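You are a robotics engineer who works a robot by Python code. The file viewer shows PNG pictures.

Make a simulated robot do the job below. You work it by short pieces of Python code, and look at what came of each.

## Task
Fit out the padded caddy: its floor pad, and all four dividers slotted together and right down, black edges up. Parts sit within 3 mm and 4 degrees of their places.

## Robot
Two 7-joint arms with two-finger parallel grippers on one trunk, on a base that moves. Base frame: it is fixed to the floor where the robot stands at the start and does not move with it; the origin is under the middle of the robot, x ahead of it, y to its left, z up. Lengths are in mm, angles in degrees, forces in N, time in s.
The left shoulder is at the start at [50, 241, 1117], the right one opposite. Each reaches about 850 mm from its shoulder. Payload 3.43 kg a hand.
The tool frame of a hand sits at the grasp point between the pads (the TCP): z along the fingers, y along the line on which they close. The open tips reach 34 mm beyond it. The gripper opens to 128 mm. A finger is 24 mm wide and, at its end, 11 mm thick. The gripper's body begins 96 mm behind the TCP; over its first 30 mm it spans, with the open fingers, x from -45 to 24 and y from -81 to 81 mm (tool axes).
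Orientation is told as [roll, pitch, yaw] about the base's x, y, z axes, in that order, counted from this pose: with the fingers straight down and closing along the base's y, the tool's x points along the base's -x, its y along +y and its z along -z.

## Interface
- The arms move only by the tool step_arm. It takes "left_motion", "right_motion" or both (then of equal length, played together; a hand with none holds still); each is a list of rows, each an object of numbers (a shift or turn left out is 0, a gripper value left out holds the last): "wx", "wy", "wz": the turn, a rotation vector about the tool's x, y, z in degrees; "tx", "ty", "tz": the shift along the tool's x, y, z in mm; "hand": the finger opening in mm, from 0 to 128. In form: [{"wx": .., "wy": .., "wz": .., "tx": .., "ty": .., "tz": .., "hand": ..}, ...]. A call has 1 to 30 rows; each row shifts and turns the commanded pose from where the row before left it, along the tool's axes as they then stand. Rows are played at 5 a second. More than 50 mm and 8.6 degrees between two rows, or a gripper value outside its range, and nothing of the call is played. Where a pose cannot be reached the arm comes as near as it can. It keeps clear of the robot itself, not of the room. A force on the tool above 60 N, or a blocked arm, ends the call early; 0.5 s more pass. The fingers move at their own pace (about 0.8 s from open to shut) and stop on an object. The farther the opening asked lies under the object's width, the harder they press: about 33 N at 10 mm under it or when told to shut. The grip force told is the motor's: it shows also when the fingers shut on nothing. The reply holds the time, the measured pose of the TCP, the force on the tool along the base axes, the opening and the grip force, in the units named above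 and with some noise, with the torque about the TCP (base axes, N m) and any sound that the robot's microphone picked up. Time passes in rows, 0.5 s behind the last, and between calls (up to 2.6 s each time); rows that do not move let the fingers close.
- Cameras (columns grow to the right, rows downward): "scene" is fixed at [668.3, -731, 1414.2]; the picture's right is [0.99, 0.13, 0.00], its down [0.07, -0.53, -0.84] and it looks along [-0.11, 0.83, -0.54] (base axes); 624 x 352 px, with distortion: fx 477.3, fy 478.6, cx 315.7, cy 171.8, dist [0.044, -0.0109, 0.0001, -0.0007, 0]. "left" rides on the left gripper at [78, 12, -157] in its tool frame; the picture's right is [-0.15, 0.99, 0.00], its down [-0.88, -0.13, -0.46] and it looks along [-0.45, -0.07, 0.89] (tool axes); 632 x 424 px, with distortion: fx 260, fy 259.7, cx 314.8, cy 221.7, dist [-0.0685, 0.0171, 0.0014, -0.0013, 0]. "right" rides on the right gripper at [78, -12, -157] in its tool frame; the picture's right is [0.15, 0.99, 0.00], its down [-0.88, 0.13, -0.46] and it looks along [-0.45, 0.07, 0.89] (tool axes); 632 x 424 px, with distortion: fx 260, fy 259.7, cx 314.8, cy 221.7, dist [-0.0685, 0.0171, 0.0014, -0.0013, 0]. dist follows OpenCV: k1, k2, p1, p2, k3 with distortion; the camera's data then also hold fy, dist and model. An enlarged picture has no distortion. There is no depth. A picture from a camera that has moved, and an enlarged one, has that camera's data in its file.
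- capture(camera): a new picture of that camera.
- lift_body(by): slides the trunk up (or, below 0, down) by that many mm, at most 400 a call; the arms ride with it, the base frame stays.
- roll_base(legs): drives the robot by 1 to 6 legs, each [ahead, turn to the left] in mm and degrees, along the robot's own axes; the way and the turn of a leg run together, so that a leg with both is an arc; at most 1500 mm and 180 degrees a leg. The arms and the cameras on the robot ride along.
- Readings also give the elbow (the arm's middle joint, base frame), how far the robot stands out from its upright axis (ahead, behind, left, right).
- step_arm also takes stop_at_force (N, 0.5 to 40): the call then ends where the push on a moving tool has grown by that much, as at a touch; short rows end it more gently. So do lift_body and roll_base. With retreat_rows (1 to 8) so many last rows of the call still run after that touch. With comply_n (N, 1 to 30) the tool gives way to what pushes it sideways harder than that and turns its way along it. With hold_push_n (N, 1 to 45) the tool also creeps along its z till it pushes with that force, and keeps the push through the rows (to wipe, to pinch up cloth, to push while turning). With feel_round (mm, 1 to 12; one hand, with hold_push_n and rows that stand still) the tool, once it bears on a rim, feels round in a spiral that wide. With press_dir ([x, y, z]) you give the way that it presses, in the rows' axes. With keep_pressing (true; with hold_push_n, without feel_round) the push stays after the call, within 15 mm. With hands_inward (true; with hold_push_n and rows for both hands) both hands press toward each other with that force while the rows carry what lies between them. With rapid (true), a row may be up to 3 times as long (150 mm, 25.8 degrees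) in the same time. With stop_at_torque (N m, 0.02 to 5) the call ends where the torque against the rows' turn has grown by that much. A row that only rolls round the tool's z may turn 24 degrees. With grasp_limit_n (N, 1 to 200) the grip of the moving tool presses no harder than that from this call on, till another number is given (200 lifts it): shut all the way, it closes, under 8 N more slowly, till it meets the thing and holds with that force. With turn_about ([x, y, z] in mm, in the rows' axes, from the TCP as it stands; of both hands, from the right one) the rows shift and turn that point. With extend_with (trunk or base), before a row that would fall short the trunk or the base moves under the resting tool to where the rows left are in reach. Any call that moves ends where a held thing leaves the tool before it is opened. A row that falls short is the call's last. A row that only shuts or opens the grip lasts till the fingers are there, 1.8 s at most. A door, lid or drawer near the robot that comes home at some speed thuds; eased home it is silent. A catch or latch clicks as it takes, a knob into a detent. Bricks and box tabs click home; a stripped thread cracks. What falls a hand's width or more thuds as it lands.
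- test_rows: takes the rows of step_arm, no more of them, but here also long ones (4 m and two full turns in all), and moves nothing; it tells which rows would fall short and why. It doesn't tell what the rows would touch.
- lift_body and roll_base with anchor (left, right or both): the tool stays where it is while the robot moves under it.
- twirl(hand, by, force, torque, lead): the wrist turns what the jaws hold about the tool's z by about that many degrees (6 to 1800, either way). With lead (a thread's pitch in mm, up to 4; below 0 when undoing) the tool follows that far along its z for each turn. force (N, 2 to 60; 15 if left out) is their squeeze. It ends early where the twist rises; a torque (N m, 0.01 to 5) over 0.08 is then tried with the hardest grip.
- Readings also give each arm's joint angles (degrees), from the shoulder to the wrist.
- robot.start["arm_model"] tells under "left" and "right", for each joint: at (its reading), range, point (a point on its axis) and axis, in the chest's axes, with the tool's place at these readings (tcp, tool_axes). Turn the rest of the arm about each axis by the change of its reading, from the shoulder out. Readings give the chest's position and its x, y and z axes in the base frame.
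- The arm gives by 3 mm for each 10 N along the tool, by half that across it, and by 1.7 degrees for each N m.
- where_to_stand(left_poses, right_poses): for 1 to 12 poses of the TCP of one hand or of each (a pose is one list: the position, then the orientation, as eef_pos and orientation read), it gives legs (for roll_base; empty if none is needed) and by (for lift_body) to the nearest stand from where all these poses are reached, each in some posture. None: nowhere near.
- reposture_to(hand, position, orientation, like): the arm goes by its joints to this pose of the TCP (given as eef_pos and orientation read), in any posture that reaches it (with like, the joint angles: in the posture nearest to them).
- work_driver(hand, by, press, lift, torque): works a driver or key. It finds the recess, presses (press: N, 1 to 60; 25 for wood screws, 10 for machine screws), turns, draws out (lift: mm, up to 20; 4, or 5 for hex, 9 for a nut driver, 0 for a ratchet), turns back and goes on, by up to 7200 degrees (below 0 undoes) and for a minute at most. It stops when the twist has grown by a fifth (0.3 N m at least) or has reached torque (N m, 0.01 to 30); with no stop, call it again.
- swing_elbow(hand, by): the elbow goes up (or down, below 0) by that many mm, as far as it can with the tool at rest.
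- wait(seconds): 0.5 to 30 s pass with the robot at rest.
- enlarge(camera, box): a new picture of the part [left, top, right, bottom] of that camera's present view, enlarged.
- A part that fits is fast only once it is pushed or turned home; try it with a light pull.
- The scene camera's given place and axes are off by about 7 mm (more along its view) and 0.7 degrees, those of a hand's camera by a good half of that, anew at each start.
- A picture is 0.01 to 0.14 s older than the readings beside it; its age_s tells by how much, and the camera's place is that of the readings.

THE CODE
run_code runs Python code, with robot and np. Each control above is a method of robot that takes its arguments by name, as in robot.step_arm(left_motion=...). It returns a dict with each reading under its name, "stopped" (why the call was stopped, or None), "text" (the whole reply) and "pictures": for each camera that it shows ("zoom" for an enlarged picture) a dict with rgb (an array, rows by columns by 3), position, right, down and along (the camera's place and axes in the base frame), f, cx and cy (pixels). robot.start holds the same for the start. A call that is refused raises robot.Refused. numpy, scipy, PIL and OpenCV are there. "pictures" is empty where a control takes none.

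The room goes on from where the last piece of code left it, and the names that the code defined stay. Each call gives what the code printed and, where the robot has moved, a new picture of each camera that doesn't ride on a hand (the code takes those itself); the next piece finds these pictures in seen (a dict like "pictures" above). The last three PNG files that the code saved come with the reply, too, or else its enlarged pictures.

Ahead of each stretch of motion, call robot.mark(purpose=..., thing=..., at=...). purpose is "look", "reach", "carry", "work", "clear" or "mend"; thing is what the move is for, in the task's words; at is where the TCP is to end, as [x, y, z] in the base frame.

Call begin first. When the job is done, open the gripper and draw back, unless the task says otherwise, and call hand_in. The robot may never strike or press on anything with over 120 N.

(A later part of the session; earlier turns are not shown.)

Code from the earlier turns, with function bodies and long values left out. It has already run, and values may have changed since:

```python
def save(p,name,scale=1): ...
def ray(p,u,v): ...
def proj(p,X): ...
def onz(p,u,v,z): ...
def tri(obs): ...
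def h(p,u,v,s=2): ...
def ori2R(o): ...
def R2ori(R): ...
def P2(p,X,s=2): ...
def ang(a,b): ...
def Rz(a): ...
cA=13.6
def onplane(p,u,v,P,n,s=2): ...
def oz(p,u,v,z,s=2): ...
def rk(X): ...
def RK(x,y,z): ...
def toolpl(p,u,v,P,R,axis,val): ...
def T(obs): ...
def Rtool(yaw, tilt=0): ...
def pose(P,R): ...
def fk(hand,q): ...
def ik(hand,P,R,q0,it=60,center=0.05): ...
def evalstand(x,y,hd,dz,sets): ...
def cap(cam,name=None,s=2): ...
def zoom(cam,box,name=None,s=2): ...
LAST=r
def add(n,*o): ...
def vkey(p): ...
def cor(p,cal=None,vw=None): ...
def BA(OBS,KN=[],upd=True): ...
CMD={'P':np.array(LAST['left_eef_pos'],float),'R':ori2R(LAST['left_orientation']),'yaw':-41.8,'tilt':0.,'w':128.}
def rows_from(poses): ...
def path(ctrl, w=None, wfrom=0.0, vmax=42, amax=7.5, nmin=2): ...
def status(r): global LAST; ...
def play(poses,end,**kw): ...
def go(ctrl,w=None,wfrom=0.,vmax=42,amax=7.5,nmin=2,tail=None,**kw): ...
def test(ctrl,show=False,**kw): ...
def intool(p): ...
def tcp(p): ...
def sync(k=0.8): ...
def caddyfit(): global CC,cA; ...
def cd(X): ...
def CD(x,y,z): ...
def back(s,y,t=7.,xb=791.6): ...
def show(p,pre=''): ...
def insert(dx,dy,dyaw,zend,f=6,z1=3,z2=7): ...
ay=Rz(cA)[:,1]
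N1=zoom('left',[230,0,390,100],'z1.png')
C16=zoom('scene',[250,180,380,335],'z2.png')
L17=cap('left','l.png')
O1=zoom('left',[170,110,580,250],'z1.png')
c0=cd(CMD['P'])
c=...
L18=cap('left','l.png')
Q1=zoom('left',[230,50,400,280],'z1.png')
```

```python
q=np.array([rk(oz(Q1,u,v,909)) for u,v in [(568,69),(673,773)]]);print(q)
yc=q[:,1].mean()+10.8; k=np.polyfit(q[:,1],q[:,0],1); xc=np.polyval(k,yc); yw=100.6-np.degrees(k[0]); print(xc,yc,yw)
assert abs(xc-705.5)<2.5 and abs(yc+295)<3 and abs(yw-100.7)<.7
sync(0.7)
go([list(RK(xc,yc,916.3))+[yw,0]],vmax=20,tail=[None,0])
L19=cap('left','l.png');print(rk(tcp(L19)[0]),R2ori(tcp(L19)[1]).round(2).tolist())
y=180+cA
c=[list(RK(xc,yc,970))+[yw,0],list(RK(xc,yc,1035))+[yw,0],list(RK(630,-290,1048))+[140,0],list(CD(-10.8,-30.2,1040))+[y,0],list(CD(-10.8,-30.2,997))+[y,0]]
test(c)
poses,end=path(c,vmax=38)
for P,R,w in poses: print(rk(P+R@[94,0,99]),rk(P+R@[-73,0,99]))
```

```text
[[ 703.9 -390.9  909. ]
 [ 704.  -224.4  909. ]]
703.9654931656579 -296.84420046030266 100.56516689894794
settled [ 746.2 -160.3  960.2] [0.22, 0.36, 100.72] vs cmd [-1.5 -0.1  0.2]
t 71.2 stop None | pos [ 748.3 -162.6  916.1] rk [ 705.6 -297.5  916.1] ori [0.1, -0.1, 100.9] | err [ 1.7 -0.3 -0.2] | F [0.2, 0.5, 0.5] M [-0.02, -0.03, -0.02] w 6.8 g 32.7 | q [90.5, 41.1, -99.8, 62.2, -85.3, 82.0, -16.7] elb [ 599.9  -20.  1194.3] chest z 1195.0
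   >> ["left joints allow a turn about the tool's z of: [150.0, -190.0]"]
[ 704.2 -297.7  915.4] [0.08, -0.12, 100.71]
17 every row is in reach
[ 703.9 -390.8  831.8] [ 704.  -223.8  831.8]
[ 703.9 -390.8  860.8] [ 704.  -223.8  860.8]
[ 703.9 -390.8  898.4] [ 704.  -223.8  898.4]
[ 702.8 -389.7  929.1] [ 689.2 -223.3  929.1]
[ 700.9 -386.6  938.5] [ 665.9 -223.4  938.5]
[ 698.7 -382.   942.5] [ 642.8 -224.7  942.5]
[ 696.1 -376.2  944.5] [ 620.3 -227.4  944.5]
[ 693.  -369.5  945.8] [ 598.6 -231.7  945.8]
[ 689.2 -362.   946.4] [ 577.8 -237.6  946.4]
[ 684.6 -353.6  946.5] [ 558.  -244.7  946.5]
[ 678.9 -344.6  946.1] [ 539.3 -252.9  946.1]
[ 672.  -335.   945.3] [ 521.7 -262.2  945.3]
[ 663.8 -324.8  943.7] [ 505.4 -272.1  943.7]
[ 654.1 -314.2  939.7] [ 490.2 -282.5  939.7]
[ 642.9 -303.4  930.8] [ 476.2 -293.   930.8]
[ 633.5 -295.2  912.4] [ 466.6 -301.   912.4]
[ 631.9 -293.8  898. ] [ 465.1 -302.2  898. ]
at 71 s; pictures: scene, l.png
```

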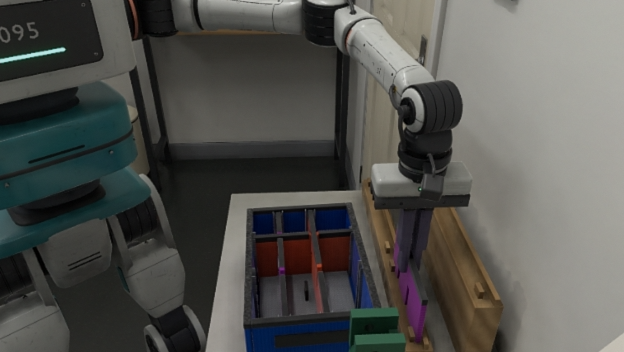

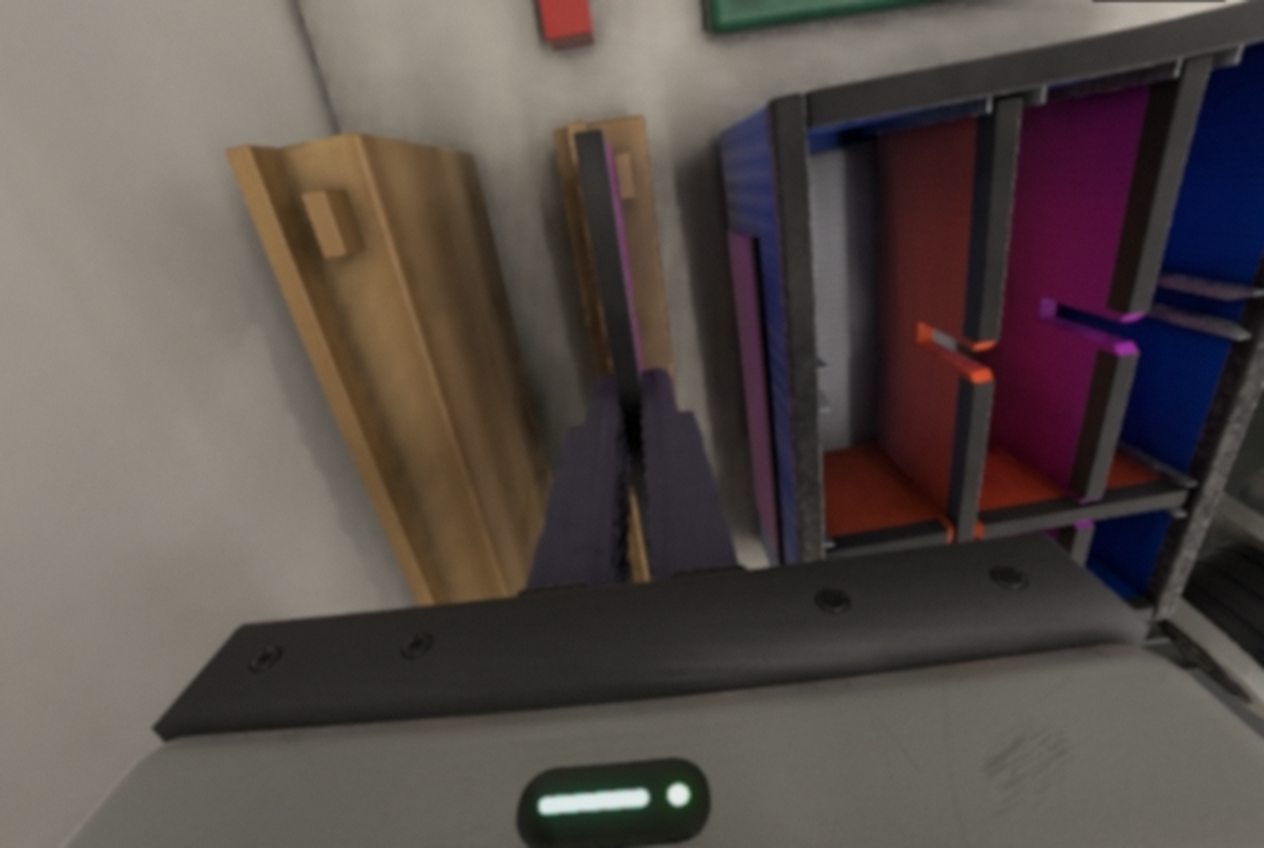

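```python
robot.mark(purpose='carry',thing='short purple divider',at=[float(v) for v in CD(-10.3,-30.2,892)])
c=[list(RK(xc,yc,970))+[yw,0],list(RK(xc,yc,1035))+[yw,0],list(RK(630,-290,1048))+[140,0],list(CD(-10.3,-30.2,1040))+[y,0],list(CD(-10.3,-30.2,997))+[y,0]]
go(c,vmax=38)
L20=cap('left','l.png');print(cd(tcp(L20)[0]),cd(LAST['left_eef_pos']),R2ori(tcp(L20)[1]).round(2).tolist())
U1=zoom('left',[230,35,390,135],'z1.png')
C20=zoom('scene',[235,190,385,290],'z2.png')
```

```text
t 75.0 stop None | pos [ 584.7 -195.7  995. ] rk [ 538.7 -299.9  995. ] ori [-0.2, 0.3, -166.5] | err [ 0.4 -1.3 -2. ] | F [-0.1, 0.8, -0.3] M [-0.03, -0.01, -0.02] w 6.8 g 32.8 | q [101.8, 43.2, -99.7, 97.6, -82.0, 87.6, 108.8] elb [ 600.    -6.6 1240.3] chest z 1197.2
   >> ["left joints allow a turn about the tool's z of: [280.0, -60.0]"]
[-11.4 -29.6 996.5] [-10.2 -31.6 995. ] [-0.09, 0.38, -166.46]
at 75 s; pictures: scene, l.png, z1.png, z2.png
```

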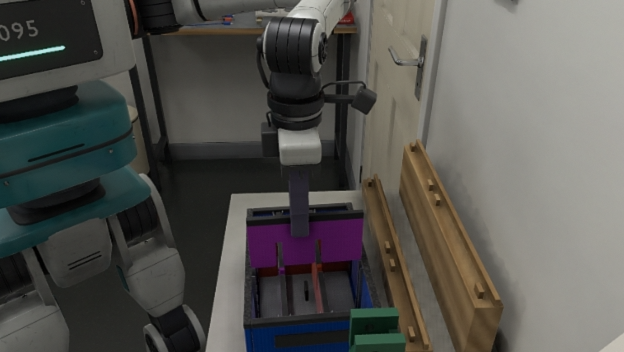

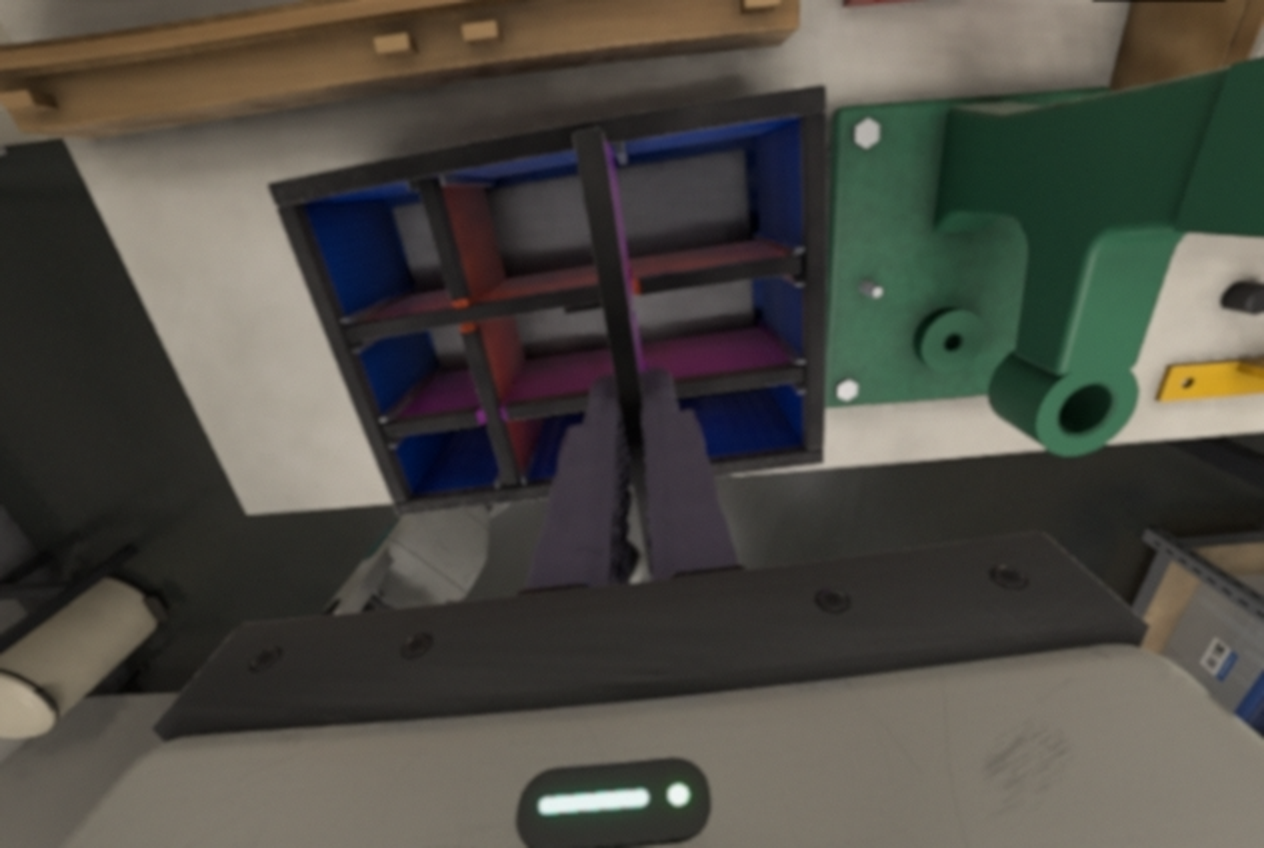

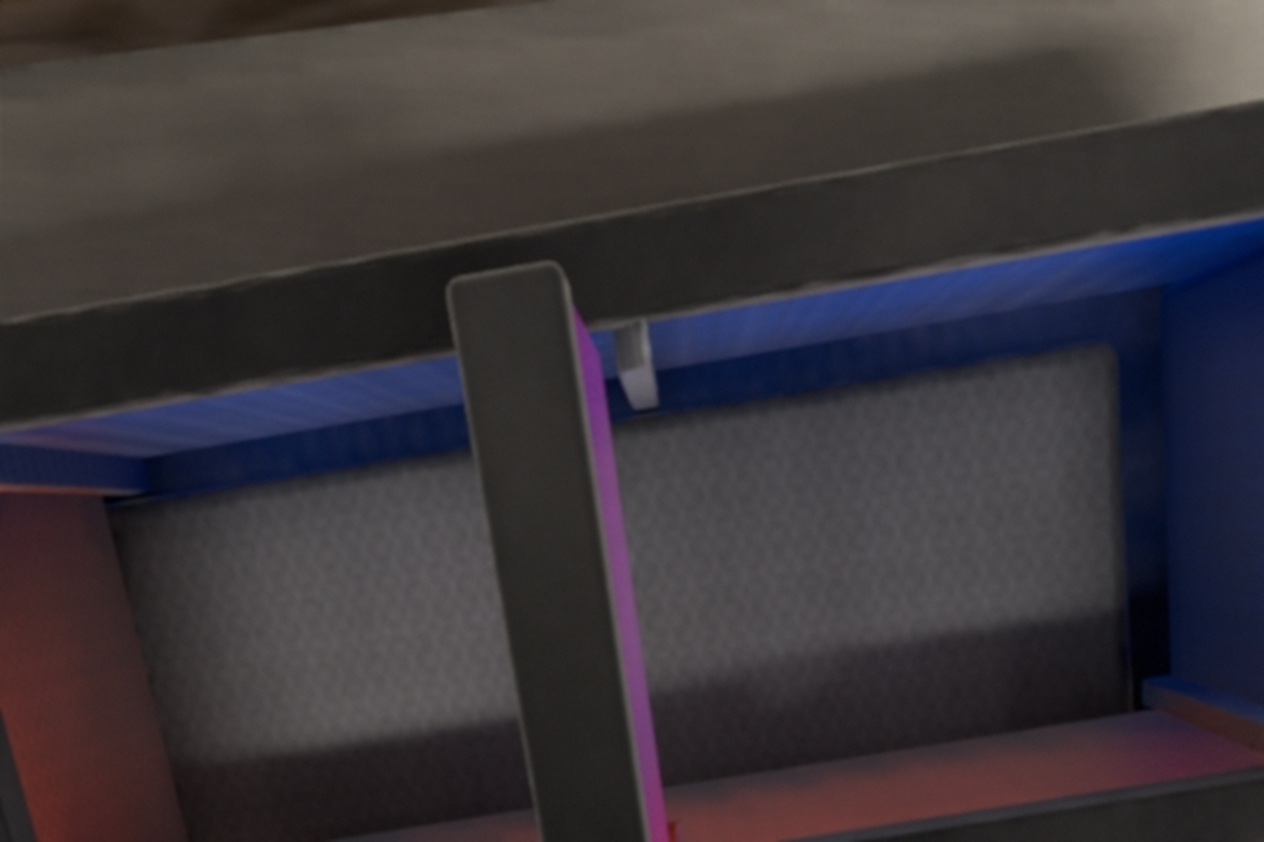

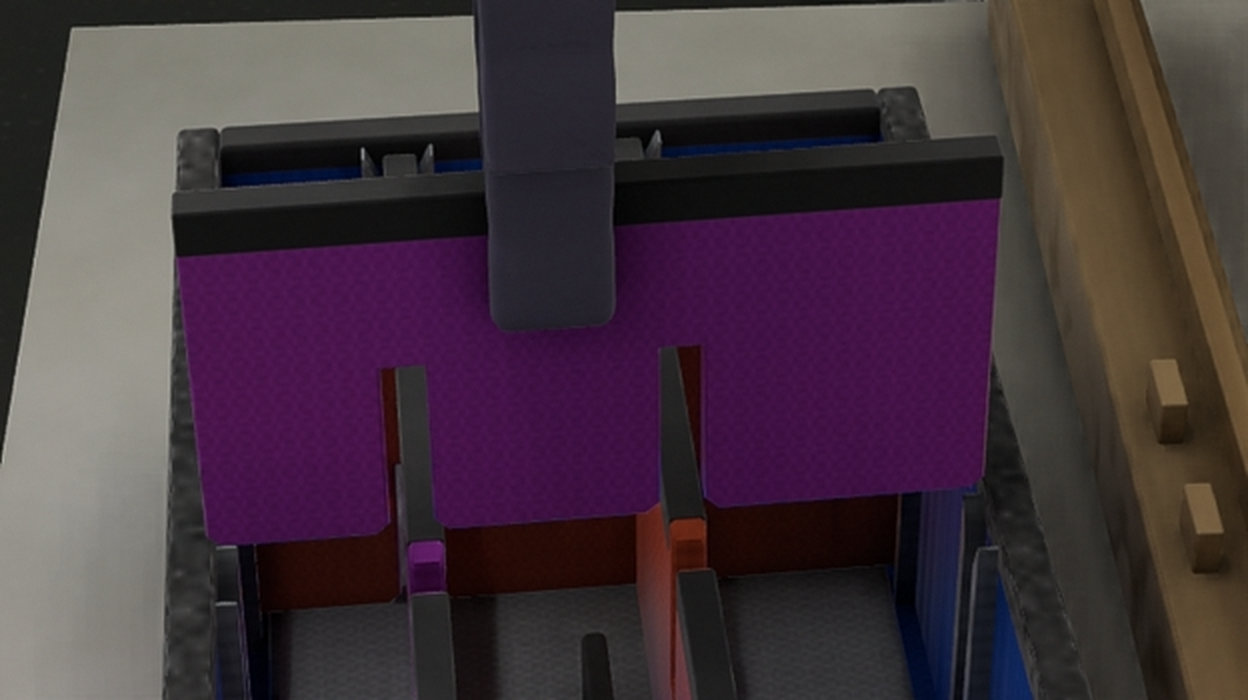

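```python
print('rails',[cd(oz(U1,u,v,887)) for u,v in [(643,321),(649,366)]])
print('end',[cd(oz(U1,u,v,989.5)) for u,v in [(446,281),(560,257),(541,840),(644,840)]])
for o in ([h(U1,446,281),h(C20,996,135)],[h(U1,560,257),h(C20,1003,154)]):
    g=T(o); print(cd(g[0]),g[1])
print('scene',[cd(onplane(C20,u,v,CD(0,-33.3,0),ay)) for u,v in [(178,258),(206,530),(999,200),(981,475),(388,522),(436,519),(661,503),(705,497),(300,539),(850,496)]])
print('scene rails',[cd(oz(C20,u,v,887)) for u,v in [(215,603),(237,602),(978,548),(1000,547)]],'purple',[cd(oz(C20,u,v,885.3)) for u,v in [(412,595),(449,593)]],'orange',[cd(oz(C20,u,v,885.3)) for u,v in [(678,572),(714,569)]])
```

```text
rails [array([ 84.7, -38.5, 887. ]), array([ 80.1, -38.6, 887. ])]
end [array([ 81.6, -25.5, 989.5]), array([ 81.8, -33.8, 989.5]), array([ 42.9, -25.6, 989.5]), array([ 41.7, -33.7, 989.5])]
[ 81.3 -25.4 989.5] [0.3, 0.3]
[ 81.2 -33.7 990.9] [0.4, 0.4]
scene [array([-85.7, -33.3, 976.8]), array([-85. , -33.3, 903.4]), array([ 80.8, -33.3, 978.9]), array([ 81.2, -33.3, 904. ]), array([-46.6, -33.3, 902.1]), array([-36.4, -33.3, 902.1]), array([ 11.8, -33.3, 902.2]), array([ 21.3, -33.3, 903.1]), array([-65.5, -33.3, 899. ]), array([ 52.8, -33.3, 900.5])]
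scene rails [array([-84.2, -38.3, 887. ]), array([-79.5, -38.4, 887. ]), array([ 80.7, -37.9, 887. ]), array([ 85.5, -38. , 887. ])] purple [array([-42.3, -38.3, 885.3]), array([-34.4, -38.5, 885.3])] orange [array([ 15.2, -37. , 885.3]), array([ 23. , -36.9, 885.3])]
at 75 s; pictures: none, as the robot has not moved
```

```python
c0=cd(CMD['P']); x1,y1=c0[0]+1.9,c0[1]-0.1
r=go([list(CD(x1,y1,c0[2]-3))+[y,-0.35],list(CD(x1,y1,c0[2]-7))+[y,-0.35],list(CD(x1,y1,886))+[y,-0.35]],vmax=4.9,stop_at_force=6)
L21=cap('left','l.png');print(cd(tcp(L21)[0]),cd(LAST['left_eef_pos']),R2ori(tcp(L21)[1]).round(2).tolist())
C21=zoom('scene',[225,180,400,345],'z2.png')
```

```text
t 80.4 stop stopped in row 25 (left hand): the force on the tool changed by as much as was asked; the commanded pose now lies on the row's line, as far along as the tool got | pos [ 586.1 -194.1  892.1] rk [ 540.4 -298.6  892.1] ori [-0.2, 0.0, -166.6] | err [0. 0. 0.] | F [0.0, -0.1, 1.0] M [0.0, 0.02, -0.04] w 6.8 g 33.4 | q [91.5, 42.4, -104.6, 95.9, -90.0, 76.5, 108.7] elb [ 602.6  -17.1 1201.6] chest z 1197.4
   >> ["left joints allow a turn about the tool's z of: [280.0, -60.0]", "stopped in row 25 (left hand): the force on the tool changed by as much as was asked; the commanded pose now lies on the row's line, as far along as the tool got"]
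[ -9.8 -30.2 893.4] [ -8.4 -30.3 892.1] [-0.13, -0.06, -166.58]
at 80 s; pictures: scene, l.png, z2.png
```

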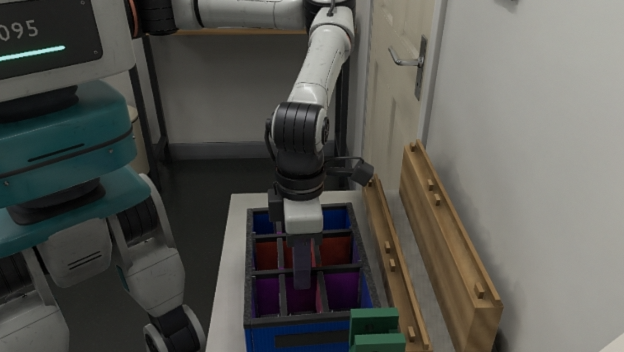

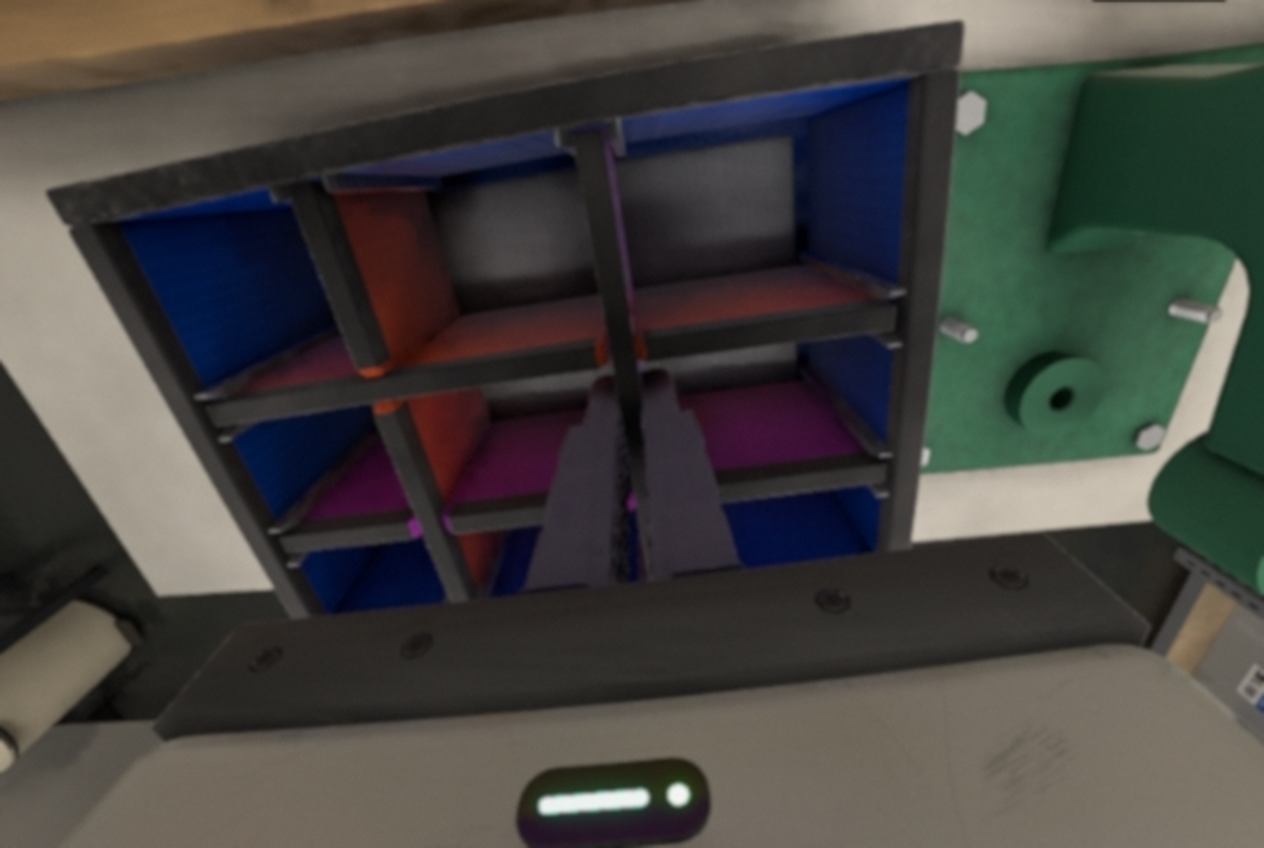

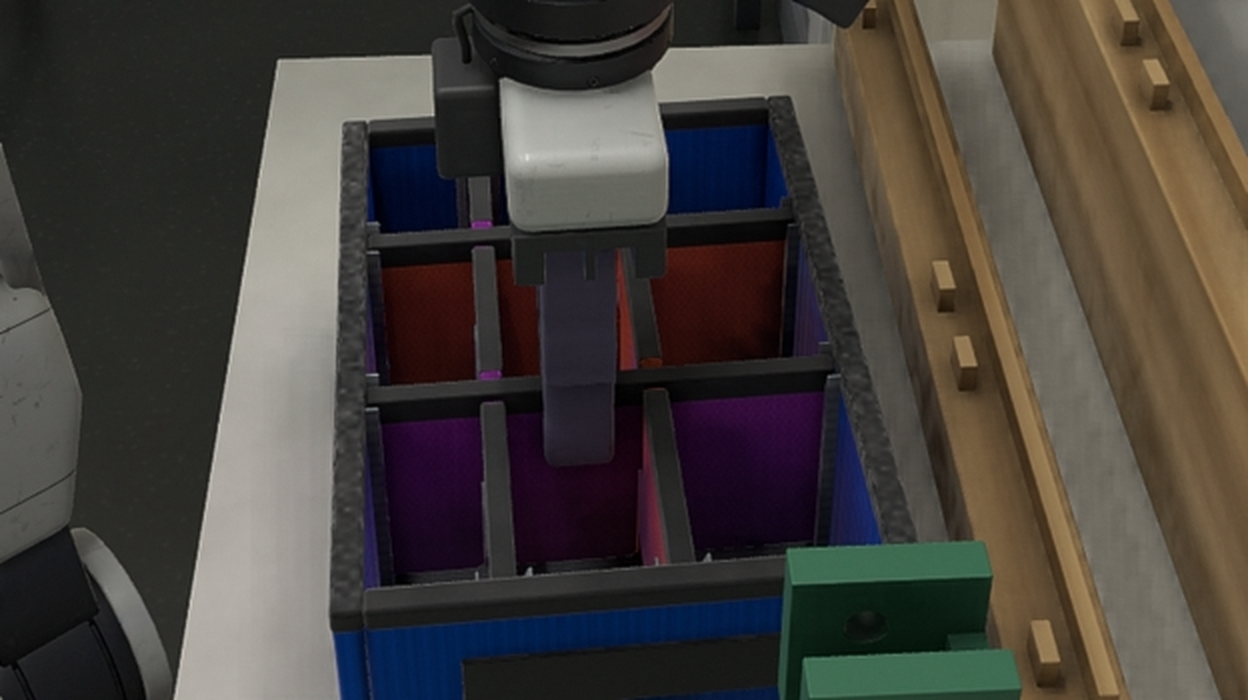

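```python
sync(0.5)
c0=cd(CMD['P'])
robot.mark(purpose='clear',thing='short purple divider',at=[float(v) for v in CD(c0[0],c0[1],1070)])
status(robot.step_arm(left_motion=[{'hand':40}]))
go([list(CD(c0[0],c0[1],1070))+[y,0]],w=110,wfrom=0.5)
L22=cap('left')
V1=zoom('left',[150,50,400,235],'z1.png')
C22=zoom('scene',[240,195,380,325],'z2.png')
R22=zoom('right',[460,130,632,285],'z3.png')
```

```text
settled [ 584.7 -194.3  893.4] [-0.13, -0.06, -166.58] vs cmd [-1.4 -0.2  1.3]
t 81.4 stop None | pos [ 586.1 -194.   892.1] rk [ 540.4 -298.5  892.1] ori [-0.2, -0.1, -166.6] | err [ 0.7  0.2 -0.7] | F [0.4, -0.8, 0.1] M [0.01, -0.01, 0.01] w 39.7 g 0.1 | q [91.5, 42.4, -104.6, 96.0, -90.0, 76.5, 108.7] elb [ 602.6  -17.1 1201.6] chest z 1197.5
   >> ["left joints allow a turn about the tool's z of: [280.0, -60.0]"]
t 83.0 stop None | pos [ 586.8 -195.2 1071. ] rk [ 540.9 -299.8 1071. ] ori [0.1, 0.0, -166.6] | err [ 1.4 -1.   1. ] | F [-1.2, -0.8, 0.4] M [0.04, -0.01, 0.01] w 109.8 g 0.0 | q [108.0, 42.1, -95.6, 93.5, -76.2, 95.8, 106.7] elb [ 594.8   -8.2 1273.1] chest z 1198.9
   >> ["left joints allow a turn about the tool's z of: [280.0, -70.0]"]
at 83 s; pictures: scene, z1.png, z2.png, z3.png
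```

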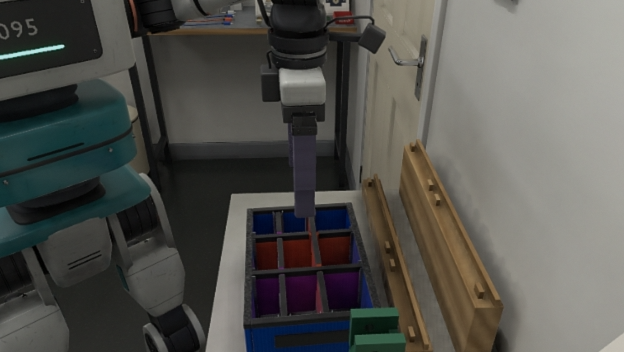

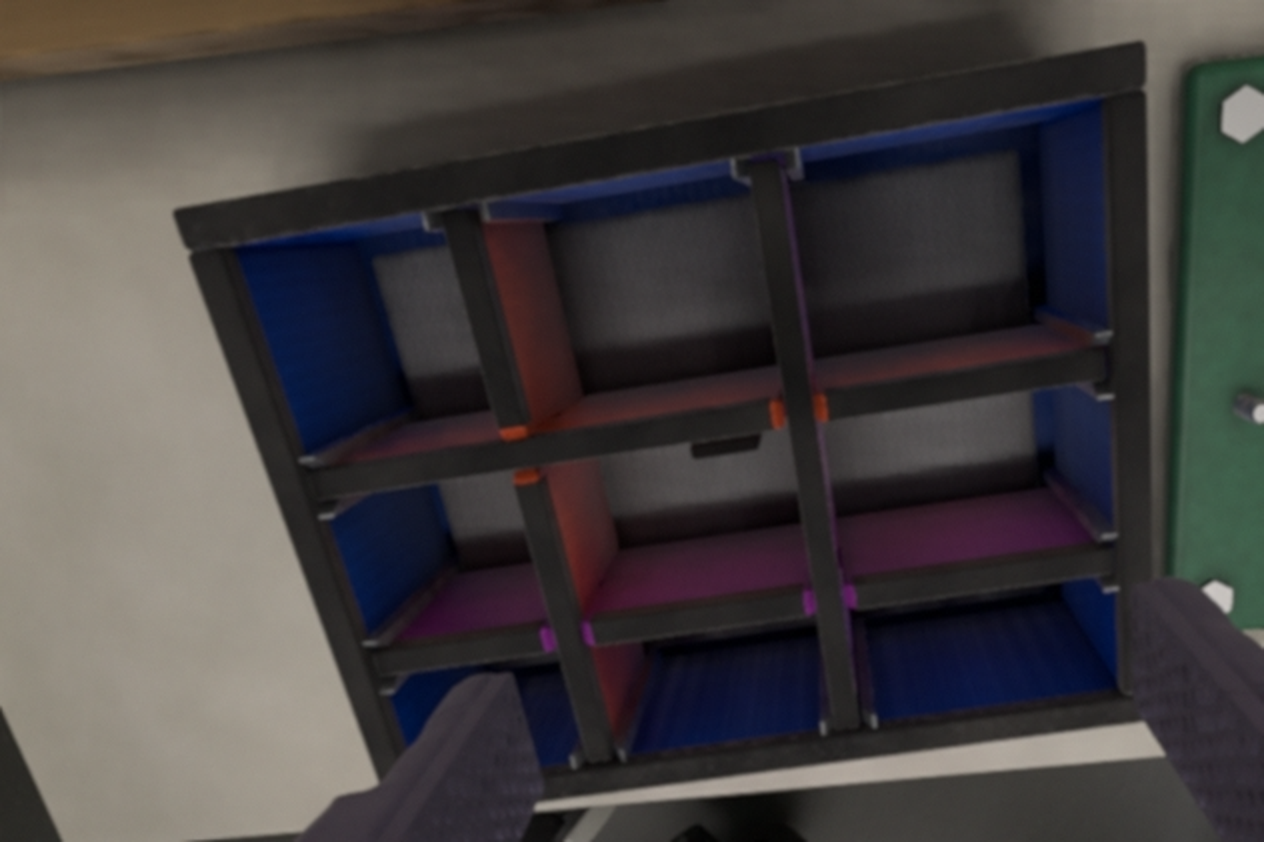

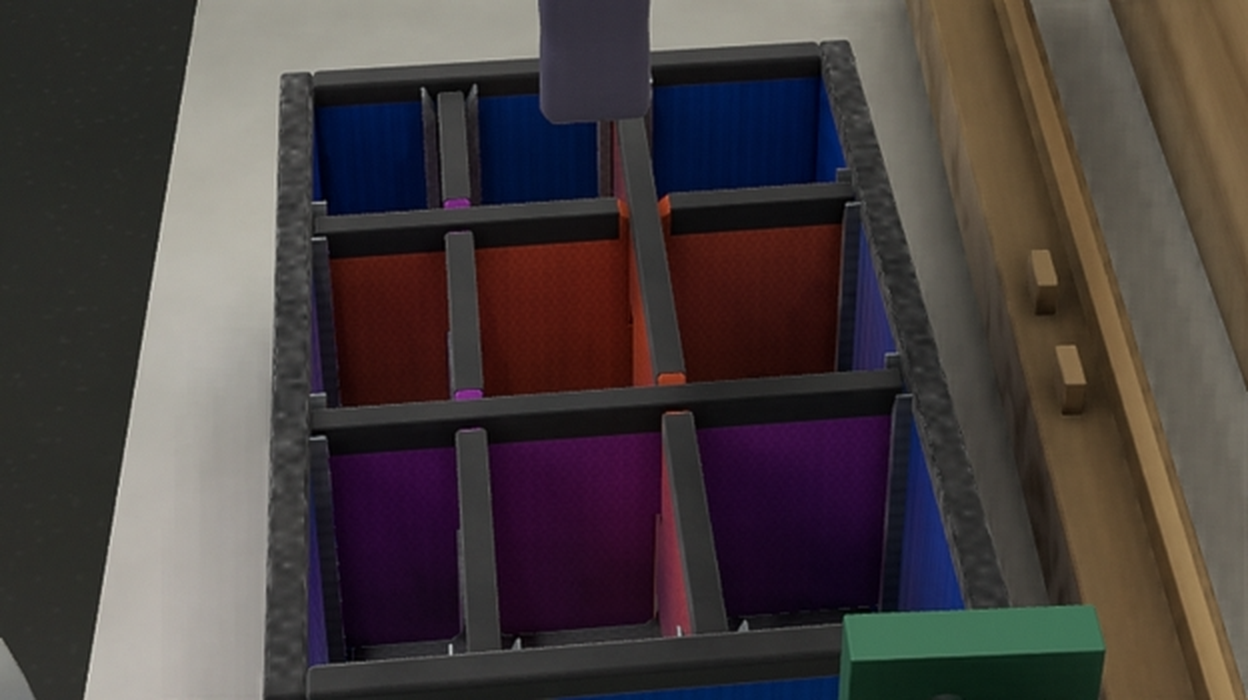

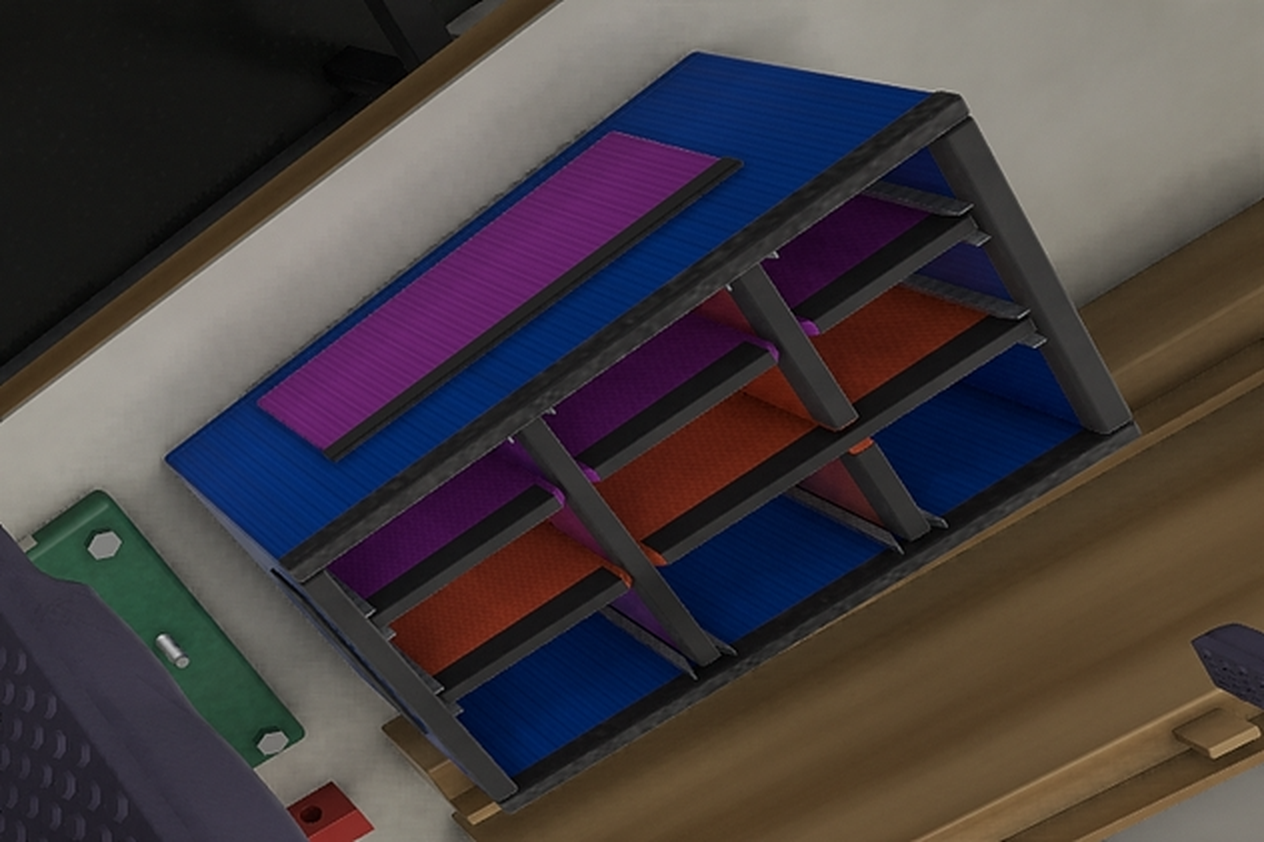

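```python
for n,o in {'purple long +y end':[h(V1,377,665),h(C22,451,93),h(R22,974,227)],'purple long slot':[h(V1,856,595),h(C22,471,430),h(R22,560,496)],
'orange long slot':[h(V1,827,406),h(C22,680,413),h(R22,627,579)],'orange long +y end':[h(V1,317,488),h(R22,1031,330)],
'orange short far':[h(V1,457,212),h(C22,851,188),h(R22,925,534)],'orange short near':[h(V1,599,762),h(C22,315,225)],
'purple short far':[h(V1,764,161),h(C22,898,376),h(R22,712,660)],'purple short near':[h(V1,848,729),h(C22,310,419)],
'rail f1':[h(V1,797,148),h(C22,912,395),h(R22,695,678)]}.items():
    g=T(o);print(n,cd(g[0]),g[1])
print('pad corners',[cd(oz(V1,u,v,793)) for u,v in [(372,257),(1018,149)]])
print('rails in view',[cd(oz(V1,u,v,887)) for u,v in [(300,461),(1111,334)]])
```

```text
purple long +y end [-38.9 116.1 887. ] [0.2, 0.4, 0.4]
purple long slot [-39.7 -38.1 884.9] [1.6, 0.5, 1.4]
orange long slot [ 18.5 -37.3 885. ] [1.6, 0.8, 1.5]
orange long +y end [ 18.4 115.6 887.9] [0.5, 0.5]
orange short far [ 83.1  54.4 886.9] [1.7, 0.2, 1.6]
orange short near [-83.2  53.5 886.6] [0.1, 0.1]
purple short far [ 82.5 -30.4 886.7] [1.0, 0.4, 0.8]
purple short near [-83.9 -30.9 887. ] [0.1, 0.1]
rail f1 [ 84.4 -39.8 888.2] [0.7, 0.4, 0.7]
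pad corners [array([ 78.1, 112.3, 793. ]), array([  77.4, -113.4,  793. ])]
rails in view [array([ 26.6, 117.7, 887. ]), array([  26.1, -121. ,  887. ])]
at 83 s; pictures: none, as the robot has not moved
```

Request:
hand_in()

```text
Handed in.
```

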